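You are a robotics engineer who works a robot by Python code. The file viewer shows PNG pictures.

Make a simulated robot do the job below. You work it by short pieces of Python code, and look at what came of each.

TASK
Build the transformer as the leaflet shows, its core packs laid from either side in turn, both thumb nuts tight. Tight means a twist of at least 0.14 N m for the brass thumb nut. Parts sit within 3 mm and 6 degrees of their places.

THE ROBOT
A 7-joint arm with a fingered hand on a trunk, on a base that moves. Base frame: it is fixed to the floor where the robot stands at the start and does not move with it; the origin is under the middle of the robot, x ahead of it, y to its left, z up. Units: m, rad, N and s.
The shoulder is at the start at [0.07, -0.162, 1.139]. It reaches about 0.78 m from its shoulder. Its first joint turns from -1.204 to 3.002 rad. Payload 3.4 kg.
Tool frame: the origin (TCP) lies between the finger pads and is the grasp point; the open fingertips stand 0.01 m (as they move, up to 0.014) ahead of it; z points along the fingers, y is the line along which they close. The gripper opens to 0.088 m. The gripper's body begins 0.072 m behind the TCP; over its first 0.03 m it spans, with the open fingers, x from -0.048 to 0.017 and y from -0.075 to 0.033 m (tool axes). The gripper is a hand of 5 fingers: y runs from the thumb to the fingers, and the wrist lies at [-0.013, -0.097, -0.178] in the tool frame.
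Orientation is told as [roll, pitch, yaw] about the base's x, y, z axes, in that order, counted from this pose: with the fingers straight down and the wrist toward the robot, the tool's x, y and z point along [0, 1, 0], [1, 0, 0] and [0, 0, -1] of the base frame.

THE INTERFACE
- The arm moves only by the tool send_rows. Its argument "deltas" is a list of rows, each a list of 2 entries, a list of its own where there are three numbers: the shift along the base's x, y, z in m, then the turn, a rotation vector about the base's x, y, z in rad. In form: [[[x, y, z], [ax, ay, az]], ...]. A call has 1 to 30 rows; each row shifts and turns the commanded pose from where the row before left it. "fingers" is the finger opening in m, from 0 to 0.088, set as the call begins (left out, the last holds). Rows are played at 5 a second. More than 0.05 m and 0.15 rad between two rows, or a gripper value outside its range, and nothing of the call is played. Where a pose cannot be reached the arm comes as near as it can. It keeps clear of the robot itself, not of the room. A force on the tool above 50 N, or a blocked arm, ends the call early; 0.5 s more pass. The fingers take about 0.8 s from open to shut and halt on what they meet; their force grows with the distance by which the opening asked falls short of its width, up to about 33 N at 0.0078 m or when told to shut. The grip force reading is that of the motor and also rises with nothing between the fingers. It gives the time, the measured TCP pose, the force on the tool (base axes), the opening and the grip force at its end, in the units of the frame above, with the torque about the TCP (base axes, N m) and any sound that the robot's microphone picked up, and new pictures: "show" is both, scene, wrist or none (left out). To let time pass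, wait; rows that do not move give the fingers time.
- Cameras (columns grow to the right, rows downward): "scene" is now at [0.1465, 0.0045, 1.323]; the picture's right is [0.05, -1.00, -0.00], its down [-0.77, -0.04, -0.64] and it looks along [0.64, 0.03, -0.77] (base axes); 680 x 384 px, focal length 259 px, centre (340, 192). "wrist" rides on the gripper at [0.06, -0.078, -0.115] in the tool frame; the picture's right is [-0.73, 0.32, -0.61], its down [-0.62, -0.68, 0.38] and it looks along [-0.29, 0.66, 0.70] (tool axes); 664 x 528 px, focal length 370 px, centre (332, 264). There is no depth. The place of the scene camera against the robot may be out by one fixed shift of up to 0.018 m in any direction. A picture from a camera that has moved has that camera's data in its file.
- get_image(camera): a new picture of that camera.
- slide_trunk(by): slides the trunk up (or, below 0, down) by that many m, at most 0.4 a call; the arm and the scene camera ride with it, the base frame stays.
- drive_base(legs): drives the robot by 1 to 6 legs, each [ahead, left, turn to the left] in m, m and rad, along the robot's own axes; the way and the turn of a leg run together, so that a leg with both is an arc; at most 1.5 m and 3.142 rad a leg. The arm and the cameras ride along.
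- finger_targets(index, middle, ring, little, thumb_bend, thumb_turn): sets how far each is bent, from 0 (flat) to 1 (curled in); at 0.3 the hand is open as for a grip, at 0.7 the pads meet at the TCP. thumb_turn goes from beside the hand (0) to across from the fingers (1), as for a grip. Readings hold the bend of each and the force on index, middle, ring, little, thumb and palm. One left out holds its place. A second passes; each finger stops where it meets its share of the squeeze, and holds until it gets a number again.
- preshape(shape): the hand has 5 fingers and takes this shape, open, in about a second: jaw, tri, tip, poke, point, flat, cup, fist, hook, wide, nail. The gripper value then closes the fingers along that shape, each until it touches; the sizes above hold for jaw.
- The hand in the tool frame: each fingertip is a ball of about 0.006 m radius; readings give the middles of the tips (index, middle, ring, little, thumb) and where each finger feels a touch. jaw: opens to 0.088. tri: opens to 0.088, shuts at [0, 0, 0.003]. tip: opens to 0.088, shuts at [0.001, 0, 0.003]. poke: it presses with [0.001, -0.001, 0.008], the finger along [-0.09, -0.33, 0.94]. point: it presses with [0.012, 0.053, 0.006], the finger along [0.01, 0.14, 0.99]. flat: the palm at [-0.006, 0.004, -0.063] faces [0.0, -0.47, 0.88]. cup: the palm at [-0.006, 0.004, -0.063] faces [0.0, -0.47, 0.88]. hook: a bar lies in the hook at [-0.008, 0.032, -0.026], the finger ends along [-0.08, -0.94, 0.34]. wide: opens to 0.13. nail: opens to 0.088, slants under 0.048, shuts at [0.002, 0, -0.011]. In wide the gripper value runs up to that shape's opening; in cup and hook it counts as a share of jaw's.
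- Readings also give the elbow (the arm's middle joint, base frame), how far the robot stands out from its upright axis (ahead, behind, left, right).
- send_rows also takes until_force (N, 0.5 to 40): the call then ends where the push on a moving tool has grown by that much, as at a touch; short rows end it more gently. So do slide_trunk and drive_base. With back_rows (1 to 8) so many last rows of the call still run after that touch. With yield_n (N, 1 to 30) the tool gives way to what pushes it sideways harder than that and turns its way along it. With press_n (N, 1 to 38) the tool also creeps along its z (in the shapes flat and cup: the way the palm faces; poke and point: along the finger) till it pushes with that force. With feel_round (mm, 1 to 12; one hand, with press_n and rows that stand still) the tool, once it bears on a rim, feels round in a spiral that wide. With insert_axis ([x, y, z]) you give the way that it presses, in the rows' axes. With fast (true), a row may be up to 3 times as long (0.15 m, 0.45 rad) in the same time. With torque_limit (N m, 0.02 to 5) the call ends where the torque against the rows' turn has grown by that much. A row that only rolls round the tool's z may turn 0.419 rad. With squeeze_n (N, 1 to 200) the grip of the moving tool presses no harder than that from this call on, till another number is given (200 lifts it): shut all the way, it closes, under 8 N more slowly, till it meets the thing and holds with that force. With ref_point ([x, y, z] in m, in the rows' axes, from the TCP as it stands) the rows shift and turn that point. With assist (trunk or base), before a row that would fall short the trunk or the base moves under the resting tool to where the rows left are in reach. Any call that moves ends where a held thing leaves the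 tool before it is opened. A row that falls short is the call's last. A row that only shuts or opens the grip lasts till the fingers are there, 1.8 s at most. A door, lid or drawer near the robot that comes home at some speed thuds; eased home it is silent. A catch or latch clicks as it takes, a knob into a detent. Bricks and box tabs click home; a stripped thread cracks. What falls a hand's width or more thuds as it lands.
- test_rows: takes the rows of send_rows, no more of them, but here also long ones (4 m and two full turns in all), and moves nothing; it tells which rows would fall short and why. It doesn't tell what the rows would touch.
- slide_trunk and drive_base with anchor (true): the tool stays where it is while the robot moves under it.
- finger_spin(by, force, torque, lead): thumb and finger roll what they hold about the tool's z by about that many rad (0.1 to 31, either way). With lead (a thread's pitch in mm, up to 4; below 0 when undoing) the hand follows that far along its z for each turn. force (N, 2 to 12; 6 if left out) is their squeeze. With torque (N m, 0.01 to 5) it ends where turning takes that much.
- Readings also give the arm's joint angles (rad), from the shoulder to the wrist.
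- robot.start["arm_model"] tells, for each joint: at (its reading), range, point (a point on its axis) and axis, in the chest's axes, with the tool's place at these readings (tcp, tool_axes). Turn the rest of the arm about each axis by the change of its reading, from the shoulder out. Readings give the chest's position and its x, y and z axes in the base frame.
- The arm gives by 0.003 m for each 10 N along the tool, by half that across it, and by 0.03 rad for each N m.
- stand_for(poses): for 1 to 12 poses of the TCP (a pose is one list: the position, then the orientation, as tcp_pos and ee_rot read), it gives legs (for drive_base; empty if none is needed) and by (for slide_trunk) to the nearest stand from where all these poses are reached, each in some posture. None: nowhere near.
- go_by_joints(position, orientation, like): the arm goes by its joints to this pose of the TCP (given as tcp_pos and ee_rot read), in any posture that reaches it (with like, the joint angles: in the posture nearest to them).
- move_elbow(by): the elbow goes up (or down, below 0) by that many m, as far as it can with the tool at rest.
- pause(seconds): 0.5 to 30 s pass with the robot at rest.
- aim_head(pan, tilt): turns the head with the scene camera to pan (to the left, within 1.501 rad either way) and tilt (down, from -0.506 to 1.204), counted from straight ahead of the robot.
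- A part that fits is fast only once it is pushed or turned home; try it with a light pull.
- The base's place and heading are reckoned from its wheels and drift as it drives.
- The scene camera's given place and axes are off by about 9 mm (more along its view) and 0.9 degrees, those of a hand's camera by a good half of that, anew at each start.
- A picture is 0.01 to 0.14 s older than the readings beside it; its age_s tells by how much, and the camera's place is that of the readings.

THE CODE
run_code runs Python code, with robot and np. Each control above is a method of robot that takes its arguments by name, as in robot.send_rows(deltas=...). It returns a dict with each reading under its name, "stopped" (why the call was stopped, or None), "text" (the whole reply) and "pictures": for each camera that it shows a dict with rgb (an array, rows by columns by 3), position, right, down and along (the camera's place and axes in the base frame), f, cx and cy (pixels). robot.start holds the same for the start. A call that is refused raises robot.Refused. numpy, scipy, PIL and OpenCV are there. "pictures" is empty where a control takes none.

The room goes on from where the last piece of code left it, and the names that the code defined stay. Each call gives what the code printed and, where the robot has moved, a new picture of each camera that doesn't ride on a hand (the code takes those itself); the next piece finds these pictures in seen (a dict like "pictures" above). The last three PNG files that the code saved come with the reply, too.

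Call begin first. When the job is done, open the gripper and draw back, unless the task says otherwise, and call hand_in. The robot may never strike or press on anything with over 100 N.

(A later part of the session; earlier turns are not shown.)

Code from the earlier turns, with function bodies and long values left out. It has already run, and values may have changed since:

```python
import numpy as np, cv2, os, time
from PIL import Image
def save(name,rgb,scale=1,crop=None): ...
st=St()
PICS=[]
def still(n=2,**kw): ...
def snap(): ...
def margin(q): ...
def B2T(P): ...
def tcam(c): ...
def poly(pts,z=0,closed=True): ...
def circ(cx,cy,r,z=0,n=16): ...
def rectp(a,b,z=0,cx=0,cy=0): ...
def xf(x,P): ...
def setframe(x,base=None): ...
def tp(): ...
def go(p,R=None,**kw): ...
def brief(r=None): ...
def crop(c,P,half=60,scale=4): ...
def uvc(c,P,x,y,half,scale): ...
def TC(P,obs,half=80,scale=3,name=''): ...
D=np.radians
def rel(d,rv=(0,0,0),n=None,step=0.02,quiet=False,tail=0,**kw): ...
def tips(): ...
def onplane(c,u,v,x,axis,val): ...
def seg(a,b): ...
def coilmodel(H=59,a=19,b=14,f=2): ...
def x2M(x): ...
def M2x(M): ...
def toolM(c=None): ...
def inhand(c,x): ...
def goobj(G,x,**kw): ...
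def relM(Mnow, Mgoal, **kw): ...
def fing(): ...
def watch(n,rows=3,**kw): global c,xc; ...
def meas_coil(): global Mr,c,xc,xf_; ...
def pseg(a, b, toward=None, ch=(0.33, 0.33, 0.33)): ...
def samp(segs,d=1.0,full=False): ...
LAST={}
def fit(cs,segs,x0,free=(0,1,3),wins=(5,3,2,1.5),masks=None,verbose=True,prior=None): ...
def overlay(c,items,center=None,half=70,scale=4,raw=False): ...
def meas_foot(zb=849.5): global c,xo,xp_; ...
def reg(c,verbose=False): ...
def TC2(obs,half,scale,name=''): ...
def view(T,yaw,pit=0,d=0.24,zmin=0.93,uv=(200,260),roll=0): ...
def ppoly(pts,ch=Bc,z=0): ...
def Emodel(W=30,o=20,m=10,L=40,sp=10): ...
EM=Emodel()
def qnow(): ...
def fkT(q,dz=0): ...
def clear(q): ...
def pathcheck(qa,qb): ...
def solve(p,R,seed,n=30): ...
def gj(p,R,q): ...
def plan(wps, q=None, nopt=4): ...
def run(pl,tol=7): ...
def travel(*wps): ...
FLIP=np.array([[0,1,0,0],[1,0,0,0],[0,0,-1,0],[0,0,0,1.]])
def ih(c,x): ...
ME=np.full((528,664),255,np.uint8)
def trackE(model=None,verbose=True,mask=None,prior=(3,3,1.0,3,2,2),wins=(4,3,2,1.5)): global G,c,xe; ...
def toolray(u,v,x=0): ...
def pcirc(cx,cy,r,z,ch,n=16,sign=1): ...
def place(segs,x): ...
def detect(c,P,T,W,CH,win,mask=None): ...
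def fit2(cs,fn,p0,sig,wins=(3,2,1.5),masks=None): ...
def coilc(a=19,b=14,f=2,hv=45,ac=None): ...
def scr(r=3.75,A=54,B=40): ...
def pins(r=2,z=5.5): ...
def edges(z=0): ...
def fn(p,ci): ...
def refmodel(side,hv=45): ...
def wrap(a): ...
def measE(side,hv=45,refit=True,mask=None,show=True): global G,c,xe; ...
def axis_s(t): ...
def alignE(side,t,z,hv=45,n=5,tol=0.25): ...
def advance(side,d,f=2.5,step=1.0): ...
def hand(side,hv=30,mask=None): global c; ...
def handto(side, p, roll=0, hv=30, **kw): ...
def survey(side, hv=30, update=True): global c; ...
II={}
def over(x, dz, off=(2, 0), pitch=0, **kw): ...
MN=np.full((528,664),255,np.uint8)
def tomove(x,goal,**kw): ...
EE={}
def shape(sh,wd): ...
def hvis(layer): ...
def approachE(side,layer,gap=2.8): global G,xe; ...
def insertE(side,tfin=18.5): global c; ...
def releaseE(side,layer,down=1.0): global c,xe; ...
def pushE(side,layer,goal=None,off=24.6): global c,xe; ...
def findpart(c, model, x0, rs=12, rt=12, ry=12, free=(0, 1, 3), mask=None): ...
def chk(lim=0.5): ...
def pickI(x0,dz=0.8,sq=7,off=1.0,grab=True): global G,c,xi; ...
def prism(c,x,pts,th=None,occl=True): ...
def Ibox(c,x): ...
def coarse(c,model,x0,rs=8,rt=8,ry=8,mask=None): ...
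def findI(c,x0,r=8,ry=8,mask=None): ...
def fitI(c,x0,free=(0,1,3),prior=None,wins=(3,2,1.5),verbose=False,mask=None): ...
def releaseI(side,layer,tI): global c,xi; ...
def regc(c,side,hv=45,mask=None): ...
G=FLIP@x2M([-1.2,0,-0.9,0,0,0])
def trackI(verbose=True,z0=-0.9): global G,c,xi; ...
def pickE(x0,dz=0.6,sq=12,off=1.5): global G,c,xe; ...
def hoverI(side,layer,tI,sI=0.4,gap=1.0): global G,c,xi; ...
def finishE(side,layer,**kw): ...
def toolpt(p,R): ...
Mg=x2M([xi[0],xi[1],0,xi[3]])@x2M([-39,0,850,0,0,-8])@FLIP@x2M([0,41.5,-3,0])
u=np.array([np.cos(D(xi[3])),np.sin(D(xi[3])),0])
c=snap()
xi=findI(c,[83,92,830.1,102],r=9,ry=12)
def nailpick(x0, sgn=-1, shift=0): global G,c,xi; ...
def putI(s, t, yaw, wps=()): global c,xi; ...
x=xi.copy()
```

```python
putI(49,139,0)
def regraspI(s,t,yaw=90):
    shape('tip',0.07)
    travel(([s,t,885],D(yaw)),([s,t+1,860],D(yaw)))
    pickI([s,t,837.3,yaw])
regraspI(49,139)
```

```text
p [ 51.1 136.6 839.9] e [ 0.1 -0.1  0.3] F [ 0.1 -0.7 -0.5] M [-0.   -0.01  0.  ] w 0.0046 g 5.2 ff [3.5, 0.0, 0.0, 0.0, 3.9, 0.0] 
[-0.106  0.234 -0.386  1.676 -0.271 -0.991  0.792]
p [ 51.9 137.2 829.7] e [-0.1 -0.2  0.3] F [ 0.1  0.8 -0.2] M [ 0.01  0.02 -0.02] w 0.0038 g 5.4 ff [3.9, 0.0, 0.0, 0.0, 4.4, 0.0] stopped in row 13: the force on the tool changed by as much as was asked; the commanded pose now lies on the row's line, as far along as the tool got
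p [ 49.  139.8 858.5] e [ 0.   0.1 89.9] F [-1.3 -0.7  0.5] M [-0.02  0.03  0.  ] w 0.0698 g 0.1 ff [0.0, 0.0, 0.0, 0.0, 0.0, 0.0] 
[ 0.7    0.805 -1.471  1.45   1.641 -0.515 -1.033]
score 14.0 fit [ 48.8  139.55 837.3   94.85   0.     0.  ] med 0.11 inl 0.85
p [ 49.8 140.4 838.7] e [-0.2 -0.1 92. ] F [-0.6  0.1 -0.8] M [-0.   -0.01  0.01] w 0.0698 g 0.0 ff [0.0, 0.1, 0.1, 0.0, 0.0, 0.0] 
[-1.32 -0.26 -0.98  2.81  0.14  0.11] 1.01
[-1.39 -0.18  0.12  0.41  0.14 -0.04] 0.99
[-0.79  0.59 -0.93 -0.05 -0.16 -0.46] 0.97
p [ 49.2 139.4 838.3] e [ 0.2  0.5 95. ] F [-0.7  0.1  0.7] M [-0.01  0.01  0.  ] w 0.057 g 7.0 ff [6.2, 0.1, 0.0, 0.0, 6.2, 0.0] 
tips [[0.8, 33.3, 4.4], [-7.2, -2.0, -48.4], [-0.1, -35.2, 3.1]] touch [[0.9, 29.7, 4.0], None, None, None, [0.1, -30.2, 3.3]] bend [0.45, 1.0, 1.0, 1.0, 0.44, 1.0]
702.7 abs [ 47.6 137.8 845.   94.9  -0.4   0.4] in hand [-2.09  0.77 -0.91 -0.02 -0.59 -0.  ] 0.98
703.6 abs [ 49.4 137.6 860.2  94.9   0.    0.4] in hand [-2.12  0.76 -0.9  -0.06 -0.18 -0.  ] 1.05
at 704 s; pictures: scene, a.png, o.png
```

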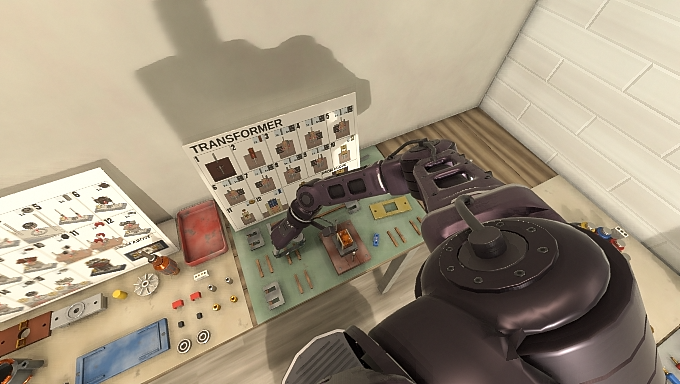

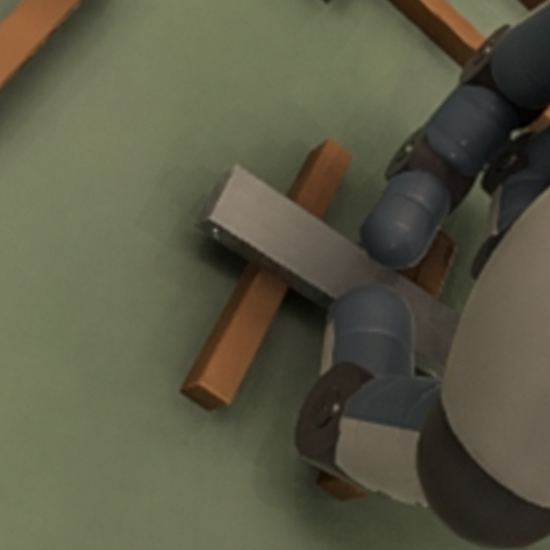

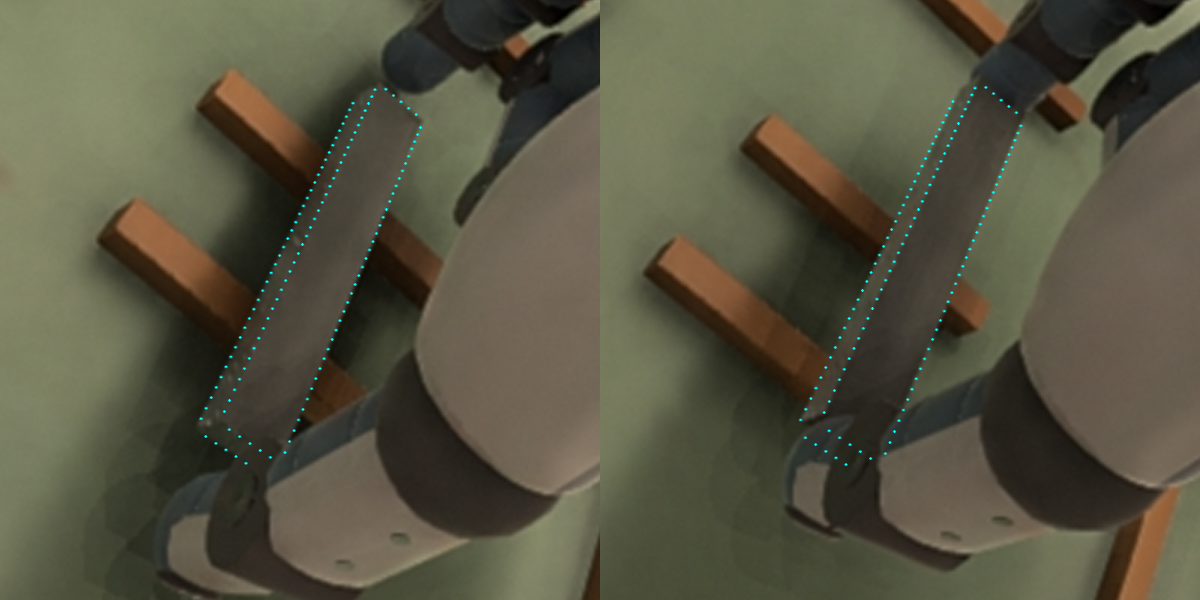

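```python
Z0=-0.9
rel([0,0,25],quiet=True)
travel(([25,110,925],D(110)),([-1,75,935],np.pi),([-0.5,42,895],np.pi))
ok=hoverI('L',4,20.6); print(ok)
if ok: releaseI('L',4,20.6)
```

```text
p [ -0.4  42.3 894.4] e [ -0.3  -0.2 179.9] F [-0.2 -0.8 -0.1] M [-0.02  0.    0.  ] w 0.0569 g 7.2 ff [6.2, 0.0, 0.0, 0.0, 6.1, 0.0] 
[ 1.227  0.71  -2.176  1.433  1.997 -1.122 -2.398]
709.0 abs [  1.9  41.4 894.4 180.1  -1.1  -0.1] in hand [-2.18  0.67 -0.9   0.07 -0.98 -0.  ] 1.01
p [ -0.9  22.4 876.6] e [ -0.2  -0.1 179.9] F [-0.9 -0.2 -0.9] M [ 0.    0.   -0.02] w 0.0569 g 6.8 ff [6.2, 0.1, 0.0, 0.0, 6.2, 0.0] 
[   0.92   21.28  876.74 -179.99   -1.05   -0.08] [0.21 1.02] 0.0569
[   3.     20.28  874.23 -179.99   -1.11   -0.14] [0.17 0.87] 0.0569
[   2.43   20.95  873.03 -179.99   -1.04   -0.11] [0.21 0.89] 0.0569
True
p [  1.   22.4 873.6] e [ -0.2  -0.1 179.9] F [-0.7  0.2  0.4] M [ 0.01 -0.01  0.01] w 0.0675 g 0.1 ff [0.0, 0.0, 0.0, 0.0, 0.1, 0.1] 
pic [ 0.91  1.64 -0.96 -0.03] coil [ 0.66 -0.46  0.14] 0.15
fit [  1.14  21.12 872.5  179.71   0.     0.  ] med 0.08 inl 0.98
at 717 s; pictures: scene, a.png, o.png
```

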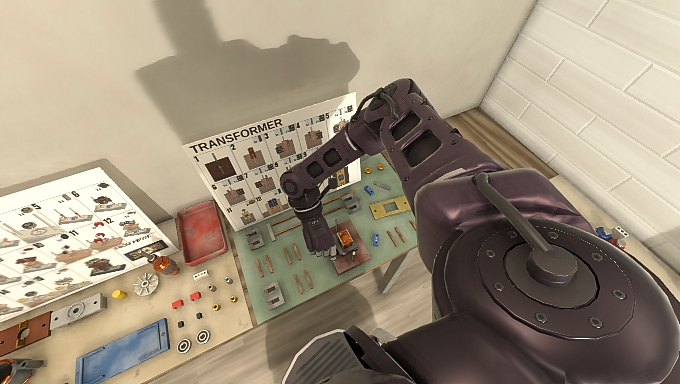

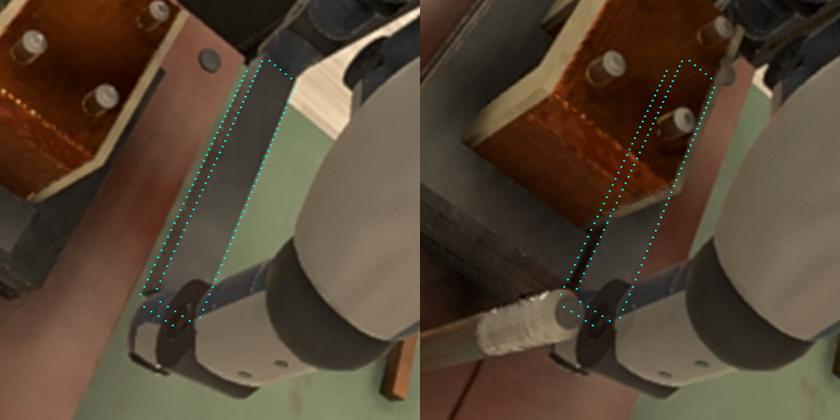

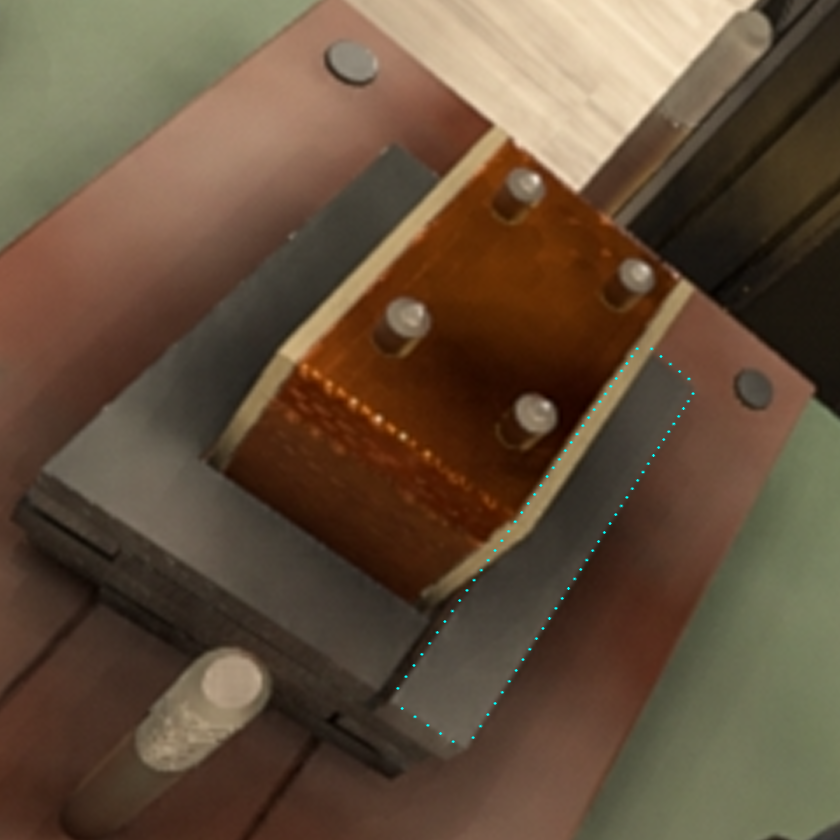

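```python
idsR=[p_['i'] for p_ in PICS if 'TM' in p_ and abs(wrap(M2x(p_['TM']@FLIP)[3]))<5]
cR=PICS[idsR[-1]]; print(cR['i'],c['i'])
def fn(p,ci): return place([EM[i] for i in((0,11) if ci==0 else (0,1,2))],p)
print(fit2([cR,c],fn,[0.7,-7,872.5,-1],[2,2,2,2]),LAST['med'],LAST['sd'])
rel([0,15,25],quiet=True); shape('tri',0.068)
x=EE['E3'].copy()
travel(([10,95,945],np.pi),([70,160,935],1.3),([x[0]-8,x[1],900],D(x[3])),([x[0],x[1],865],D(x[3])))
pickE(x,off=0.8)
```

```text
206 225
[  0.7411  -6.7768 872.6007  -0.7236] 0.1577860074883784 [0.0284 0.0358 0.0747 0.0894]
p [132.9 217.2 865.1] e [0.1 0.1 0.3] F [-0.1 -0.4  0.2] M [-0.01 -0.02 -0.01] w 0.0688 g 0.0 ff [0.0, 0.0, 0.0, 0.0, 0.1, 0.1] 
[ 0.988  0.403 -1.901  1.388  0.295 -1.052  1.894]
score 12.1 fit [132.8  218.15 837.22   0.12   0.     0.  ] med 0.1 inl 0.84
p [133.2 217.8 838.9] e [-0.3  0.2  0.4] F [-0.5 -0.   0.5] M [-0.03 -0.05  0.  ] w 0.0689 g 0.0 ff [0.1, 0.9, 0.0, 0.1, 0.0, 0.0] 
[-0.02  1.1  -1.02 -0.16  0.35 -0.1 ] 0.82
[-1.27 -0.02 -0.26  0.16 -0.05 -0.07] 0.81
p [135.5 218.4 838. ] e [-0.1  0.1  0.1] F [-1.   0.6  1.2] M [-0.02 -0.05  0.03] w 0.0541 g 12.2 ff [5.6, 5.9, 0.0, 0.0, 11.4, 0.0] 
tips [[8.1, 33.5, 4.0], [-8.2, 33.7, 3.0], [-0.1, -35.0, 2.9]] touch [[8.0, 29.3, 4.5], [-7.9, 29.0, 3.4], None, None, [-0.3, -31.0, 2.9]] bend [0.45, 0.45, 1.0, 1.0, 0.46, 0.99]
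737.5 abs [134.6 217.2 844.6   0.    0.1   0.1] in hand [-0.81 -0.02 -0.29 -0.07  0.07  0.03] 0.82
738.4 abs [133.9 219.  862.    0.1   0.1   0.2] in hand [-0.8  -0.1  -0.37 -0.02  0.14  0.18] 0.71
at 738 s; pictures: scene, o.png
```

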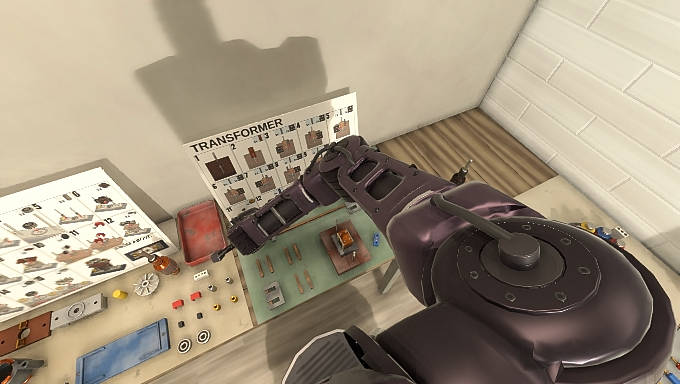

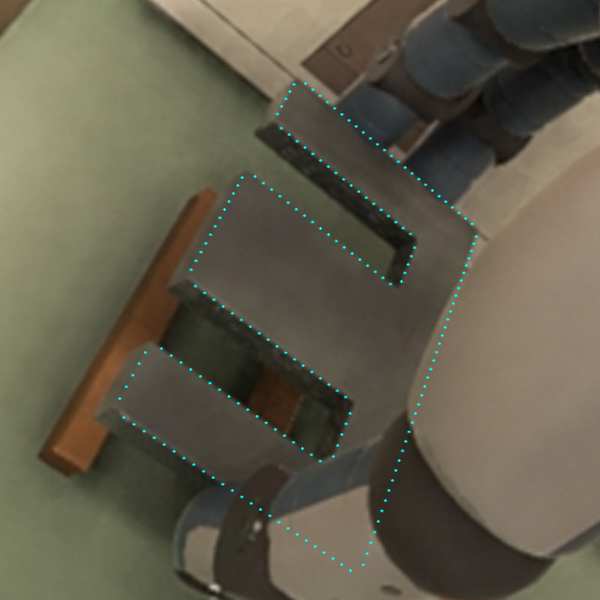

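```python
rel([-15,0,20],quiet=True)
travel(([70,170,935],0.4),([10,90,955],1.5),([0,70,950],2.6),([0,58,940],np.pi),([0,55,895],np.pi))
ok=approachE('L',5); print(ok); save('b.png',np.array(Image.open('o.png')),0.6)
if ok: finishE('L',5)
```

```text
p [  1.2  55.2 896. ] e [  0.   -0.2 179.9] F [-0.4 -0.4  0.4] M [0.01 0.01 0.04] w 0.0531 g 11.6 ff [5.3, 6.2, 0.0, 0.1, 11.6, 0.0] 
[ 1.201  0.695 -2.124  1.431  1.97  -1.147 -2.36 ]
748.6 abs [  1.5  55.2 895.2 179.2   1.    0.4] in hand [-0.86  0.05 -0.44 -0.6   0.92  0.38] 0.54
pic [ 0.85  1.18  0.5  -0.07] coil [ 0.59 -0.44  0.22] 0.12
p [ -0.4  43.7 881.7] e [  -0.9   -0.4 -179. ] F [ 0.4  0.5 -1. ] M [-0.   -0.02 -0.02] w 0.0536 g 11.8 ff [5.3, 6.5, 0.0, 0.1, 11.7, 0.1] 
reg [0.52 1.32 0.03 0.06] [0.15 1.04] pred [  -0.27   41.97  881.7  -179.67    0.12    0.01] E [  -0.31   42.27  881.66 -179.05   -0.05   -0.04] 0.66
  tip err -0.46 yaw err 0.73
reg [ 1.06  1.31  0.2  -0.04] [0.13 1.06] pred [  0.21  37.9  881.01 179.8    0.13  -0.04] E [  0.19  38.15 881.01 180.39   0.06  -0.14] 0.57
  tip err -0.19 yaw err 0.17
True
p [ -0.3  30.6 881.6] e [  -0.7   -0.3 -179.5] F [-0.2  0.  -0.2] M [ 0.02  0.01 -0.01] w 0.0538 g 12.0 ff [5.2, 6.3, 0.0, 0.0, 11.6, 0.1] 
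p [  1.3  19.1 882.1] e [  -0.7   -0.3 -179.7] F [ 0.2  0.4 -1. ] M [-0.01  0.01  0.05] w 0.0557 g 12.2 ff [5.5, 6.5, 0.1, 0.1, 11.6, 0.0] 
True
p [  0.5  19.4 879.5] e [  -0.7   -0.3 -179.7] F [ 0.3  0.3 -0.7] M [ 0.01 -0.03  0.05] w 0.0675 g 0.1 ff [0.0, 0.0, 0.0, 0.0, 0.0, 0.1] 
p [ -0.2  53.5 891.5] e [  -0.6   -0.5 -179.6] F [-0.1 -0.6  0.3] M [-0.01  0.01 -0.01] w 0.0675 g 0.1 ff [0.0, 0.1, 0.1, 0.0, 0.0, 0.0] 
pic [-0.03  0.32 -0.68 -0.09] coil [ 0.7  -0.42  0.32] 0.14
fit [  0.4   17.58 878.5  179.97   0.     0.  ] med 0.13 inl 0.54
hand [  -0.05   47.41  879.41 -179.99   -0.63   -0.11]
p [  3.3  34.6 879.8] e [ -0.6   0.  179.9] F [0.  1.  0.2] M [ 0.03 -0.01  0.03] w 0.0284 g 0.1 ff [0.1, 0.0, 0.1, 0.0, 0.0, 0.1] 
hand [  2.27  33.1  879.04 179.99  -0.56  -0.06]
p [  3.   31.3 880.3] e [ -0.6   0.  179.9] F [ 0.4 -0.4 -0.1] M [-0.   -0.02 -0.03] w 0.0284 g 0.0 ff [0.0, 0.1, 0.0, 0.0, 0.1, 0.1] 
hand [  2.61  31.06 879.18 179.98  -0.55  -0.11]
pic [ 0.2   0.47 -0.21 -0.06] coil [ 0.63 -0.38  0.27] 0.13
fit [  0.56   6.9  878.5  179.48   0.     0.  ] med 0.09 inl 0.55
at 771 s; pictures: scene, b.png, a.png, o.png
```

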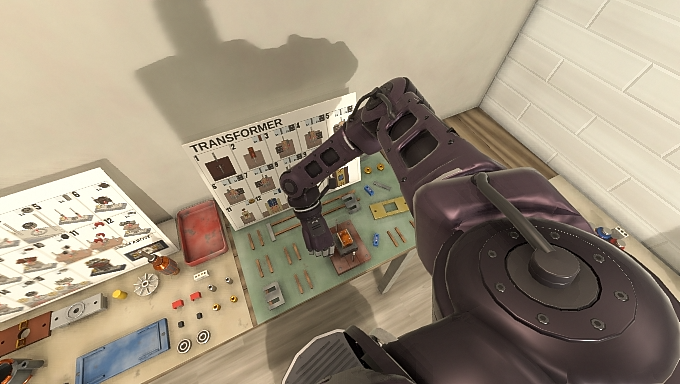

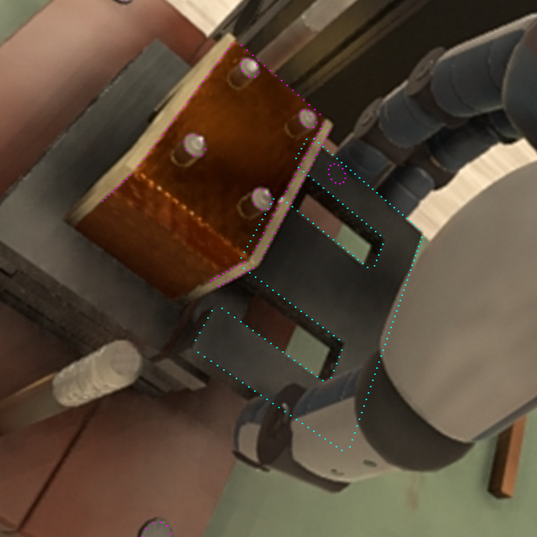

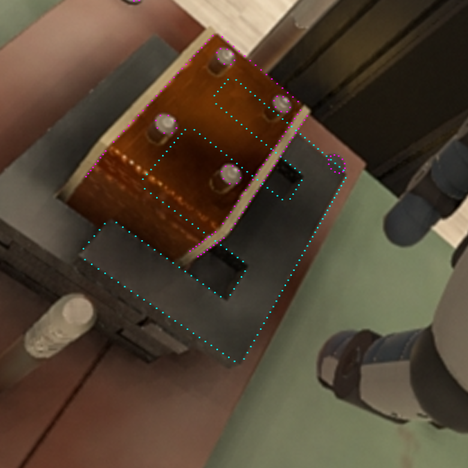

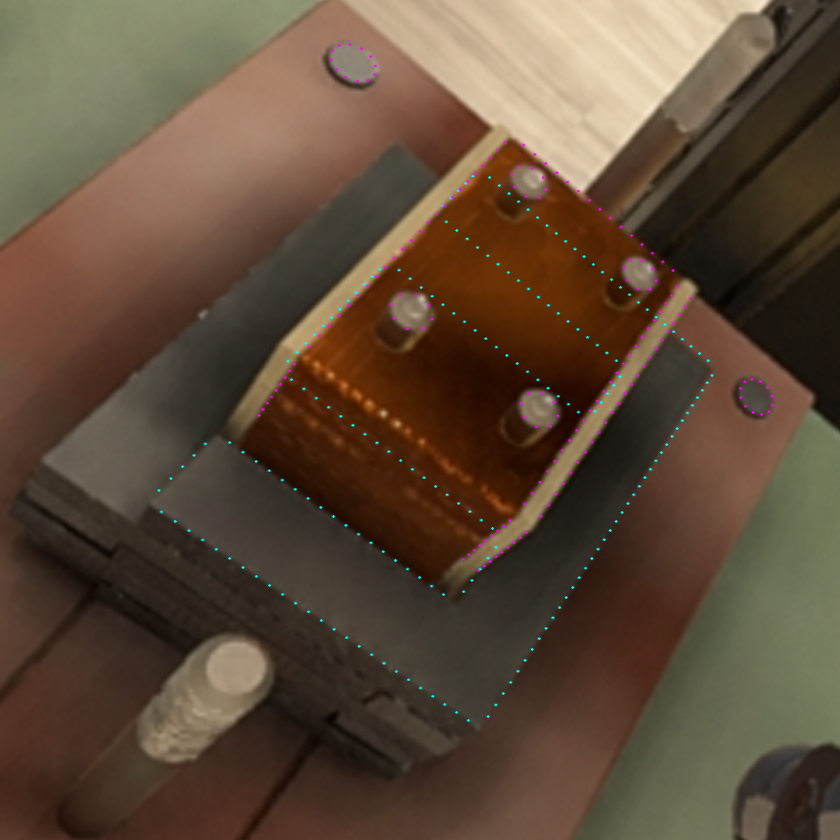

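```python
rel([0,15,25],quiet=True); shape('nail',0.017); still(3)
x=II['I1'].copy()
travel(([10,95,945],np.pi),([90,150,930],D(90)),([x[0]-3,x[1],880],D(90)),([x[0]-1,x[1],850],D(90)))
nailpick(x,sgn=1,shift=3)
```

```text
p [135.5 172.9 849.5] e [ 0.1 -0.1 90.1] F [0.4 0.2 0.4] M [-0.02  0.03  0.  ] w 0.0169 g 0.0 ff [0.1, 0.0, 0.0, 0.0, 0.0, 0.0] 
[ 0.796  0.524 -1.375  0.92   1.909 -0.721 -1.396]
score 11.1 fit [137.93 173.75 829.97  -0.05   0.     0.  ] med 0.13 inl 0.52
p [136.1 174.5 831.1] e [ 0.2 -0.2 89.7] F [ 0.   0.3 -1. ] M [0.01 0.01 0.01] w 0.0169 g 0.0 ff [0.0, 0.0, 0.0, 0.0, 0.1, 0.1] 
p [136.6 172.7 822.2] e [ 0.2 -0.2 89.7] F [ 0.4 -1.5  0.5] M [ 0.04 -0.01 -0.01] w 0.017 g 0.0 ff [0.0, 0.0, 0.1, 0.0, 0.0, 0.1] stopped in row 12: the force on the tool changed by as much as was asked; the commanded pose now lies on the row's line, as far along as the tool got
[[134.6 186.5 832.6]
 [134.3 158.  832.9]]
p [136.8 172.9 822.1] e [ 0.1 -0.2 89.7] F [-0.2 -0.9  2. ] M [-0.01  0.03  0.  ] w 0.0062 g 4.4 ff [4.9, 0.0, 0.0, 0.0, 4.9, 0.0] 
p [135.3 173.5 841. ] e [ 0.2 -0.2 89.7] F [ 0.2  0.6 -0.6] M [ 0.    0.   -0.02] w 0.0031 g 5.1 ff [3.8, 0.0, 0.0, 0.0, 3.5, 0.0] 
tips [[2.7, 7.6, -9.6], [-8.1, -2.3, -48.4], [2.0, -9.8, -12.0]] touch [[-0.4, 3.8, -4.7], None, None, None, [-1.0, -6.8, -4.9]] bend [0.74, 0.99, 1.0, 1.0, 0.5, 1.0]
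fit [137.65 171.12 852.13  -5.09   1.01   1.56] med 0.04 inl 0.38
[ -2.33  -1.94  10.81 -94.78   0.82   1.36]
at 791 s; pictures: scene, o.png
```

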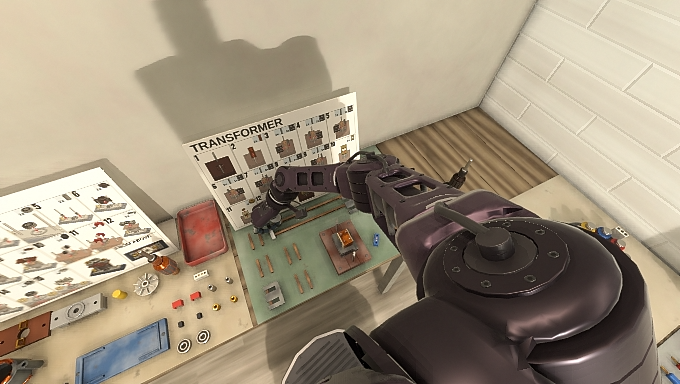

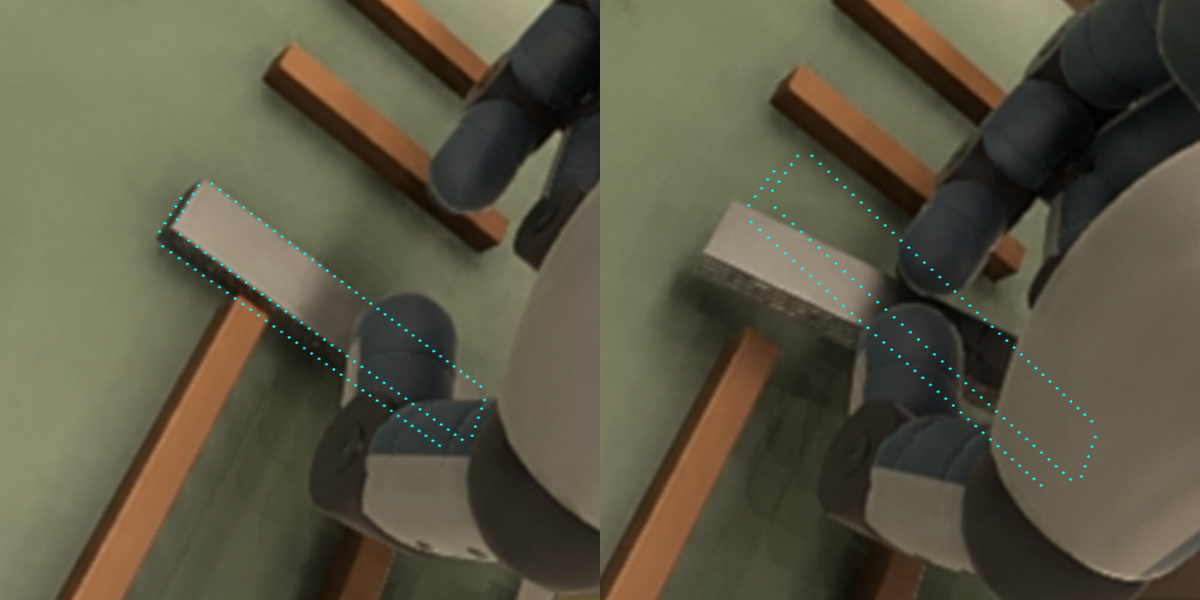

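```python
best=None
for pit in(-20,-14,-8):
  for z in(4,6,8):
    x0=M2x(toolM(c)@FLIP@x2M([-1.5,-1,z,-90,0,pit]))
    x=fitI(c,x0,range(6),(3,3,1.5,4,6,6),wins=(6,4,3,2,1.5),mask=MN)
    if best is None or LAST['inl']>best[0]: best=(LAST['inl'],x)
xi=best[1]; print(best[0],xi.round(1),ih(c,xi)); G=inhand(c,xi)
save('o.png',overlay(c,[(Ibox(c,xi),xi)],half=100,scale=3.5))
```

```text
0.7421052631578947 [136.4 173.2 845.1   0.2  -3.5 -20. ] [ -0.28  -0.66   3.77 -89.36  -3.73 -20.16]
at 791 s; pictures: o.png
```

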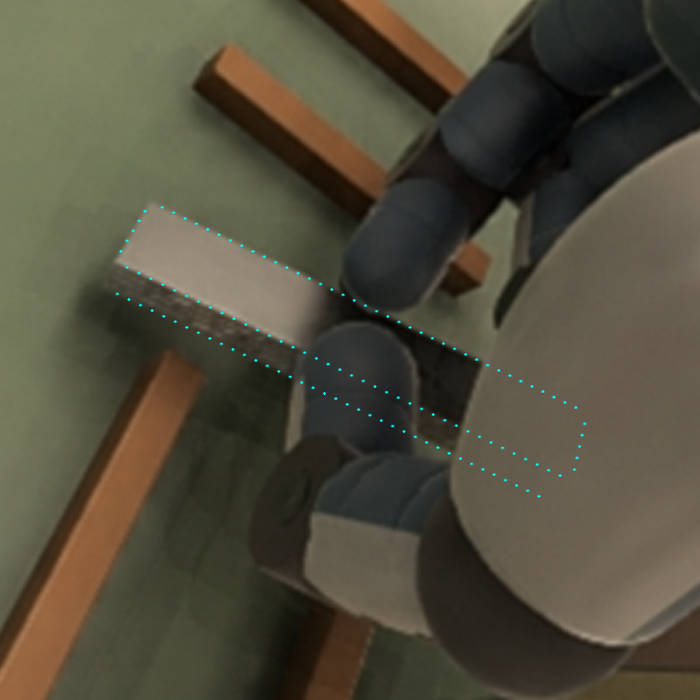

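```python
rel([0,0,5],n=2,quiet=True); rel([0.5,-27,0],n=6,tail=1)
rel([0,0,-16],n=16,until_force=2); fing()
c=snap(); a=overlay(c,[],center=(280,320),half=110,scale=2.5,raw=True)
save('o.png',a)
```

```text
p [136.6 146.5 846.9] e [ 0.1 -0.2 89.7] F [ 0.1 -1.  -0.1] M [-0.01  0.02  0.  ] w 0.0031 g 4.8 ff [4.4, 0.0, 0.0, 0.0, 4.3, 0.0] 
p [136.7 145.9 831.4] e [ 0.1 -0.2 89.7] F [0.6 0.4 0.9] M [0.   0.03 0.01] w 0.0034 g 4.9 ff [5.1, 0.0, 0.0, 0.0, 4.8, 0.0] 
tips [[2.4, 6.4, -9.7], [-8.1, -2.3, -48.4], [1.8, -10.7, -10.8]] touch [[0.2, 3.1, -4.3], None, None, None, [-1.5, -7.6, -4.9]] bend [0.75, 0.99, 1.0, 1.0, 0.5, 1.0]
at 797 s; pictures: scene, o.png
```

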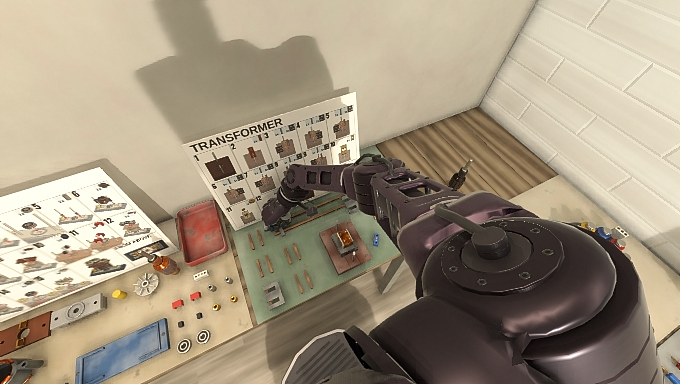

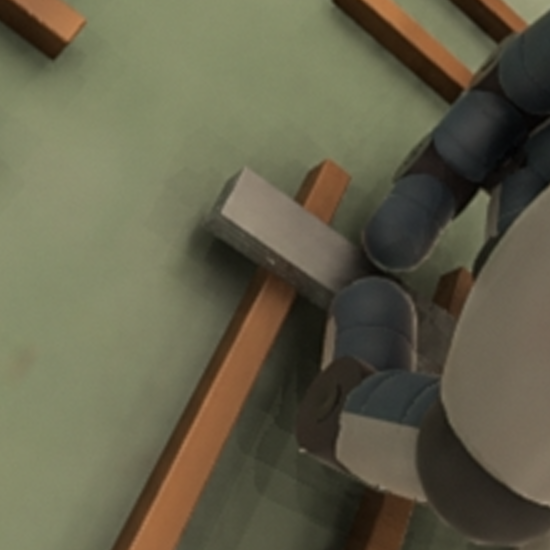

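```python
still(4,fingers=0.018); rel([0,0,10],n=3,quiet=True); rel([-20,0,45],quiet=True)
rel([-20,0,20],quiet=True); shape('tip',0.066)
travel(([105,145,900],0),([136,145,863],0))
pickI([136.5,145,837.3,0],off=0.3)
```

```text
p [136.7 145.5 863.3] e [ 0.2  0.2 -0.2] F [ 0.2 -0.1  0.1] M [0.04 0.02 0.03] w 0.0672 g 0.0 ff [0.0, 0.0, 0.1, 0.0, 0.0, 0.0] 
[ 0.843  0.623 -1.691  1.492  0.183 -1.009  1.749]
score 13.4 fit [136.44 144.23 837.3    1.92   0.     0.  ] med 0.08 inl 0.81
p [137.1 144.6 838. ] e [-0.2  0.   1.8] F [-0.4  0.5  0. ] M [ 0.03 -0.    0.01] w 0.0672 g 0.0 ff [0.0, 0.1, 0.1, 0.1, 0.0, 0.0] 
[-0.85 -0.93 -0.69  0.22  0.18 -0.  ] 0.97
[-0.16  0.3  -1.5  -0.28 -0.3   0.15] 0.96
[-0.49 -0.41 -0.59  0.25  0.11 -0.11] 0.99
p [137.5 145.7 837.2] e [-0.1  0.1  1.9] F [-0.5 -0.4 -0.1] M [-0.   -0.01 -0.02] w 0.056 g 7.1 ff [6.7, 0.1, 0.1, 0.1, 6.8, 0.0] 
tips [[0.1, 30.9, 2.9], [-7.0, -2.3, -48.9], [0.0, -36.2, 2.3]] touch [[0.0, 28.2, 2.1], None, None, None, [0.2, -31.6, 2.6]] bend [0.46, 1.0, 1.0, 1.0, 0.42, 1.0]
817.3 abs [135.5 143.8 842.5   2.1  -0.6   0.1] in hand [-2.72 -0.42 -0.9   0.29 -0.58 -0.  ] 0.97
818.2 abs [134.1 142.8 859.6   1.9  -0.7   0.1] in hand [-3.22 -0.38 -0.9   0.19 -0.68  0.  ] 0.88
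at 818 s; pictures: scene, o.png
```

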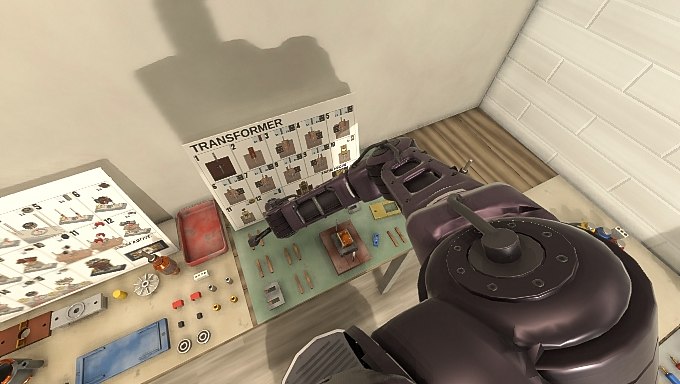

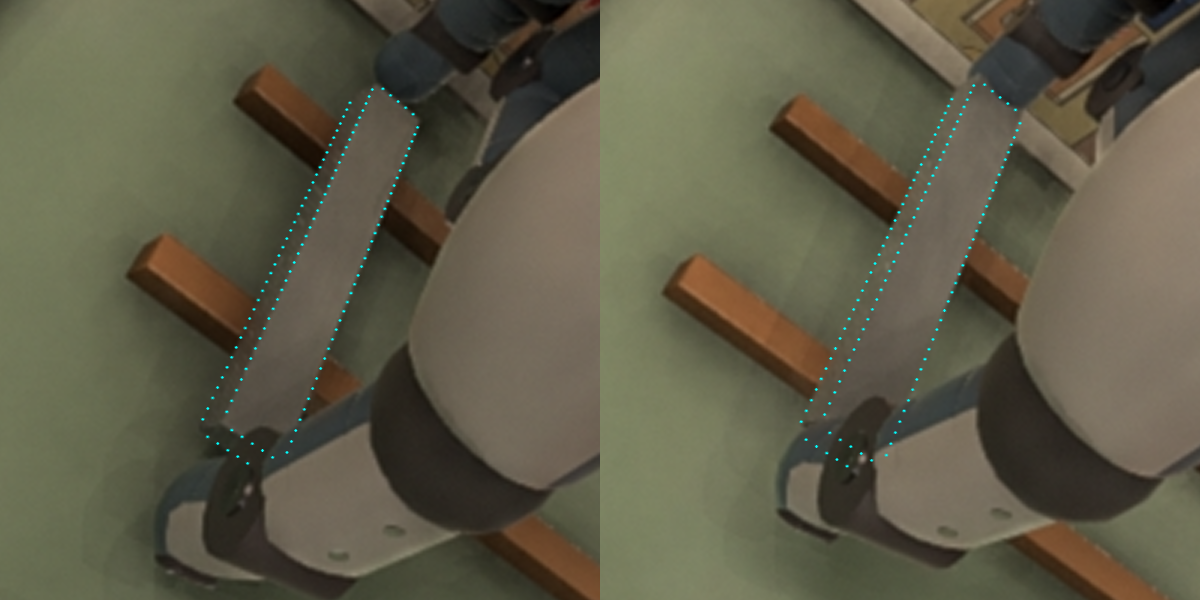

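```python
Z0=-0.6
rel([-10,0,25],quiet=True)
travel(([90,100,950],D(10)),([5,-40,950],0),([2,-42,900],0))
ok=hoverI('R',5,-20.5); print(ok)
if ok: releaseI('R',5,-20.5)
```

```text
p [  1.2 -41.6 900.4] e [0.2 0.1 0.1] F [-0.4  0.7  0. ] M [-0.   -0.01 -0.01] w 0.0557 g 7.3 ff [6.7, 0.0, 0.0, 0.1, 6.8, 0.0] 
[-0.216  1.173 -0.745  2.046 -0.133 -0.878  1.573]
825.0 abs [ -2.7 -41.7 899.8   0.5  -0.8  -0. ] in hand [-3.69 -0.14 -0.6   0.38 -0.99  0.  ] 1.02
p [  2.6 -21.6 884.4] e [ 0.2 -0.1 -0.3] F [0.6 0.1 0.1] M [-0.02 -0.01  0.01] w 0.0557 g 7.0 ff [6.9, 0.0, 0.0, 0.0, 6.8, 0.1] 
[ -0.97 -21.9  882.9    0.12  -0.72  -0.03] [0.15 0.99] 0.0557
[ -1.24 -19.99 879.22   0.06  -0.78   0.02] [0.22 0.89] 0.0557
[ -1.21 -20.   879.33   0.1   -0.78  -0.04] [0.21 0.92] 0.0557
[ -2.05 -20.51 879.1   -0.41  -0.69  -0.03] [0.2  0.92] 0.0557
[ -1.36 -20.85 879.41   0.05  -1.05   0.31] [0.2  0.92] 0.0557
True
p [  3.5 -22.1 878.8] e [-0.1  0.3 -0.4] F [-0.1  0.9 -0.2] M [-0.02  0.   -0.01] w 0.067 g 0.1 ff [0.0, 0.1, 0.0, 0.0, 0.0, 0.1] 
pic [-0.23  0.12  0.4   0.04] coil [ 0.55 -0.63  0.09] 0.15
fit [ -0.22 -21.22 878.5   -0.32   0.     0.  ] med 0.06 inl 1.0
at 835 s; pictures: scene, a.png, o.png
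```

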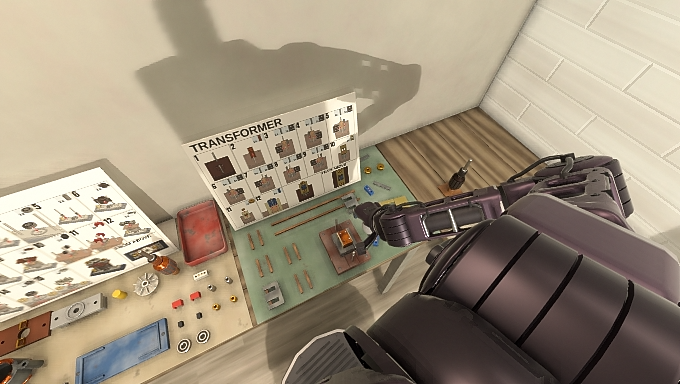

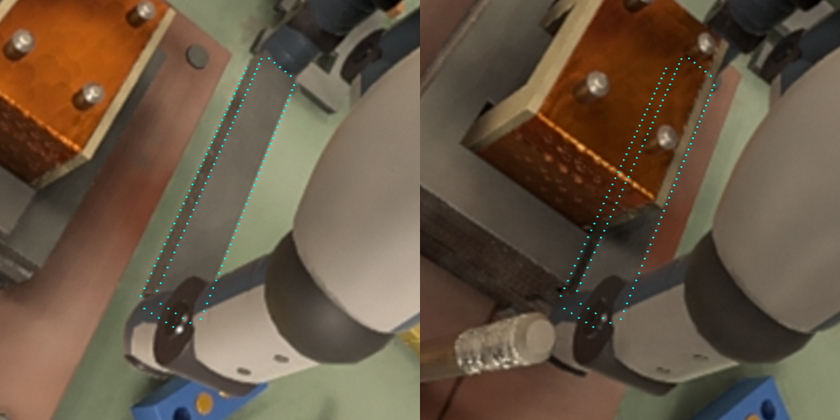

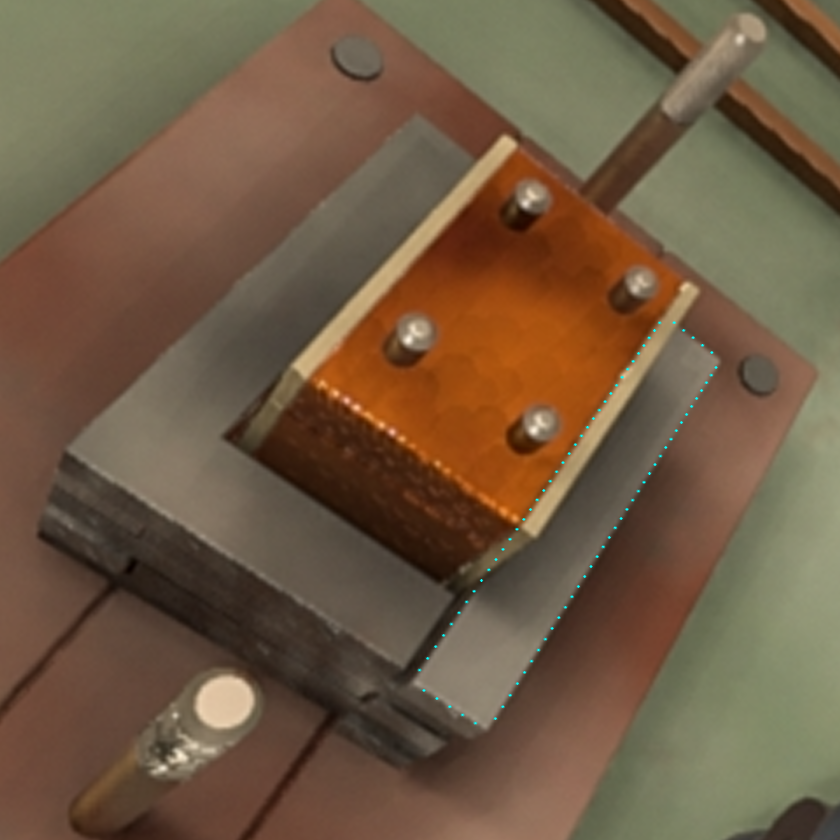

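```python
rel([0,-15,25],quiet=True); shape('tip',0.022)
x=EE['E5'].copy()
travel(([30,-100,945],D(30)),([76,-86,930],D(91)),([77,-86,865],D(91)))
still(); c=snap(); xe=fit([c],EM,x,free=(0,1,3),masks=[ME]); 
a=overlay(c,[(EM,xe)],center=(300,320),half=110,scale=3)
rel([0,0,-26],until_force=3,step=0.004)
rel([0,0,-8],n=8,until_force=2); rel([0,0,0.7],quiet=True); print(tips()[[0,4]].round(1))
s0=tp()[0]
rel([85.5-s0,0,0],n=8,until_force=2.5)
c=snap(); b=overlay(c,[],center=(300,320),half=110,scale=3,raw=True)
save('o.png',np.hstack([a,b]))
```

```text
p [ 78.3 -87.  865.2] e [ 0.1  0.  91.2] F [ 0.6 -0.1 -0.6] M [-0.03 -0.02  0.05] w 0.0245 g 0.0 ff [0.0, 0.1, 0.0, 0.0, 0.0, 0.1] 
[ 0.773  1.045 -1.655  0.995 -0.546  0.843  1.031]
fit [118.51 -84.24 836.72   1.37   0.02 -12.39] med 0.15 inl 0.14
p [ 77.4 -85.4 838.6] e [ 0.2  0.  91.2] F [-0.2  0.2 -0.3] M [ 0.01 -0.04  0.04] w 0.0245 g 0.0 ff [0.0, 0.1, 0.1, 0.0, 0.0, 0.0] 
p [ 77.3 -85.  833.7] e [ 0.1  0.1 91.2] F [-0.5  0.1  0.2] M [-0.01 -0.04  0.  ] w 0.0177 g 7.3 ff [0.1, 0.0, 0.0, 0.0, 0.0, 0.0] stopped in row 7: the force on the tool changed by as much as was asked; the commanded pose now lies on the row's line, as far along as the tool got
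[[  77.4  -68.4  831.5]
 [  77.1 -102.5  831.9]]
p [ 85.3 -86.6 834.9] e [ 0.1  0.1 91.2] F [-1.8  0.3  0.4] M [-0.04 -0.01 -0.02] w 0.0234 g 0.0 ff [0.2, 0.0, 0.0, 0.0, 0.6, 0.0]
at 855 s; pictures: scene, o.png
```

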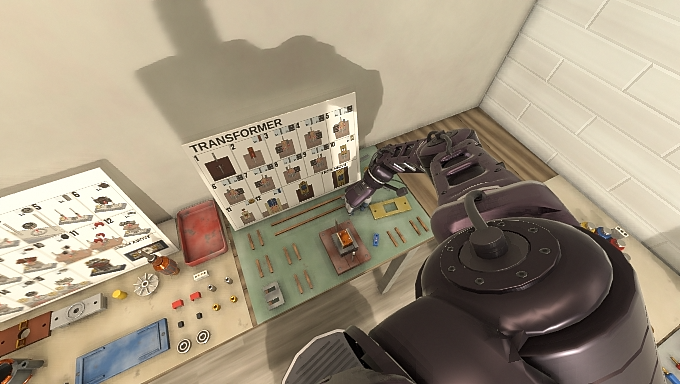

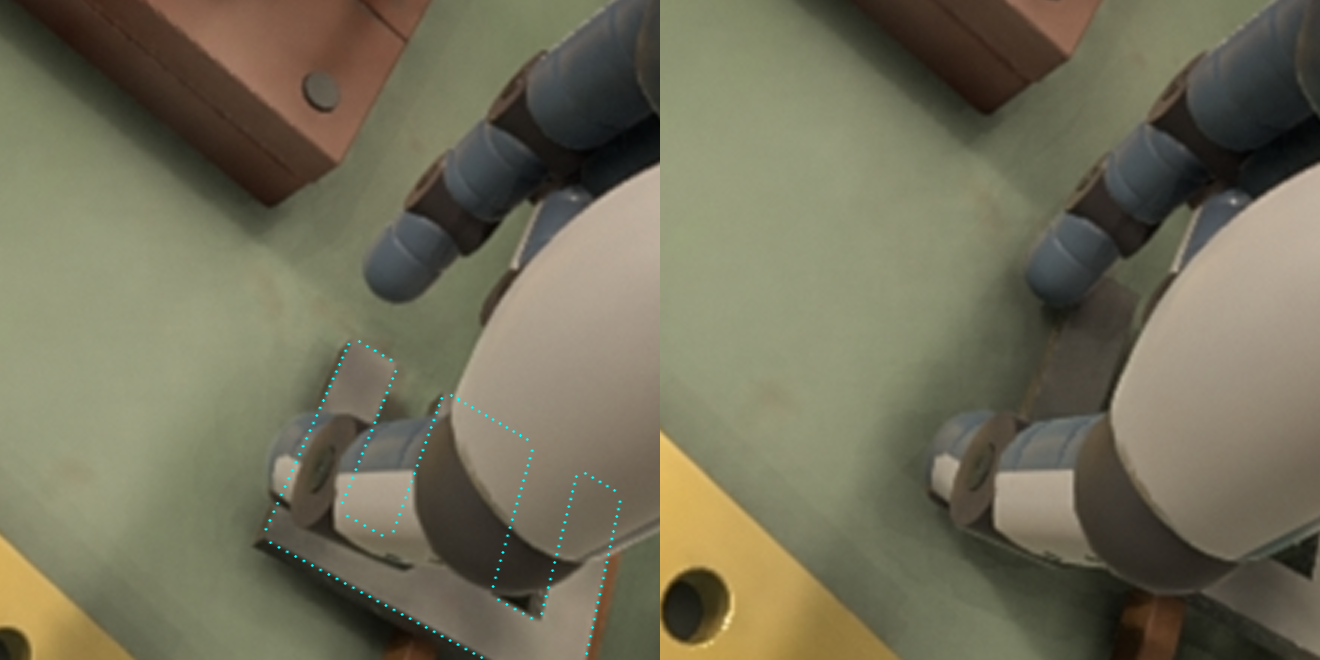

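```python
rel([4,0,2.5],n=4,until_force=3)
rel([7.5,0,0.5],n=7,until_force=3)
rel([-4,0,0],quiet=True); rel([-6,-5,45],tail=2)
c=snap(); xe=findpart(c,EM,[131,-85,837.2,1.5],8,6,6,mask=ME); fit([c],EM,xe,free=range(6),masks=[ME])
save('o.png',overlay(c,[(EM,xe)],half=110,scale=3))
```

```text
p [ 89.4 -85.5 836.9] e [ 0.1  0.  91.2] F [-0.6  0.7  0.6] M [0.03 0.02 0.03] w 0.0234 g 0.0 ff [0.2, 0.0, 0.0, 0.1, 0.3, 0.0] 
p [ 96.2 -84.7 840. ] e [ 0.1  0.  91.2] F [-1.2  0.6 -0.3] M [-0.02  0.02 -0.01] w 0.0227 g 0.1 ff [0.6, 0.1, 0.0, 0.1, 0.2, 0.0] 
p [ 86.  -91.2 882.7] e [ 0.1  0.1 91.2] F [-0.9 -0.2 -0.7] M [-0.01  0.01 -0.01] w 0.0227 g 0.2 ff [0.1, 0.1, 0.0, 0.0, 0.1, 0.1] 
score 1.9 fit [127.76 -85.95 837.2  -11.71   0.     0.  ] med 0.11 inl 0.22
fit [128.19 -85.36 836.19 -11.62   0.66  -0.  ] med 0.11 inl 0.22
at 860 s; pictures: scene, o.png
```

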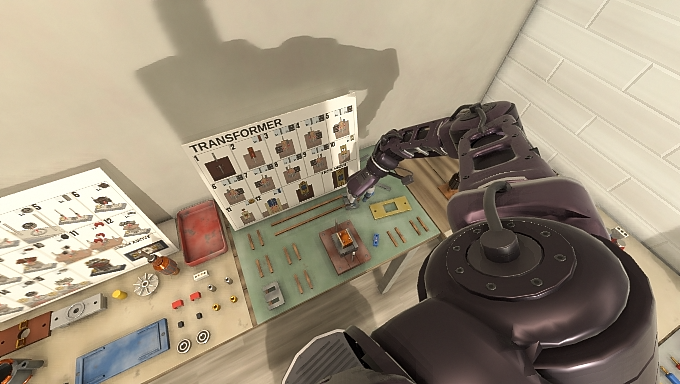

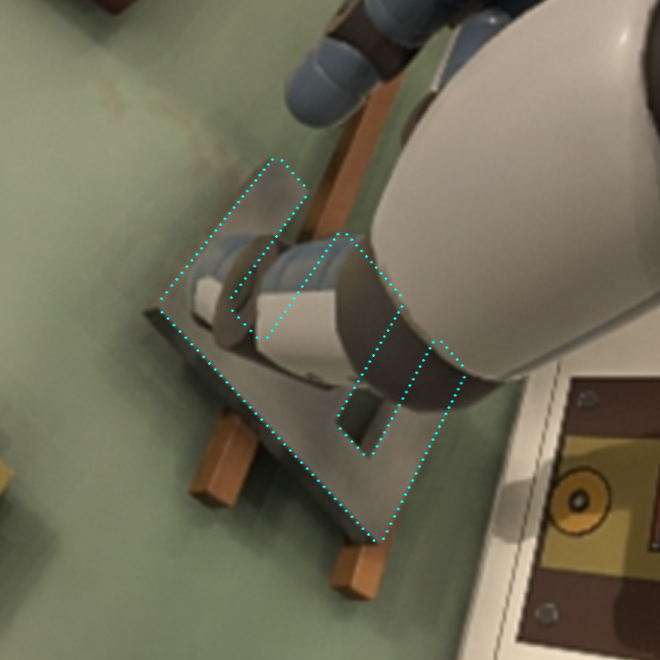

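```python
x=xe.copy()
rel([-10,0,30],quiet=True); shape('tri',0.068)
pl=plan([([60,-70,950],D(60)),([80,-70,930],D(0)),([x[0]-8,x[1],895],D(x[3])),([x[0],x[1],865],D(x[3]))])
for a,q,ok,e in pl[::2]: print(a.round(1),q.round(2),ok,round(margin(q),2))
```

```text
[ 73.4 -87.7 919.5   1.5   0. ] [ 0.84  1.24 -1.63  1.31 -0.67  0.73  1.28] True 0.68
[ 66.7 -78.9 934.8   1.3   0. ] [ 0.67  1.34 -1.44  1.51 -0.81  0.54  1.58] True 0.87
[ 60. -70. 950.   1.   0.] [ 0.68  1.42 -1.47  1.7  -1.    0.32  1.97] True 0.82
[ 64.4 -70.  945.6   0.8   0. ] [ 0.79  1.42 -1.64  1.76 -1.6   0.14  2.76] True 0.25
[ 68.9 -70.  941.1   0.6   0. ] [-0.37  0.85  0.1   1.82 -2.14  0.82  2.85] True 0.15
[ 73.3 -70.  936.7   0.3   0. ] [-0.25  0.39  0.4   1.87 -2.46  1.15  2.77] True 0.23
[ 77.8 -70.  932.2   0.1   0. ] [-0.15  0.16  0.53  1.9  -2.72  1.23  2.81] True 0.15
[ 93.3 -75.3 918.3  -0.1   0. ] [-0.12  0.15  0.49  1.83 -2.86  1.15  3.  ] False 0.0
[119.8 -86.  895.   -0.2   0. ] [-0.03  0.15  0.55  1.64 -2.86  1.05  3.  ] False 0.0
[127.8 -86.  865.   -0.2   0. ] [-0.    0.17  0.51  1.49 -2.86  0.93  3.  ] False 0.0
at 863 s; pictures: scene
```

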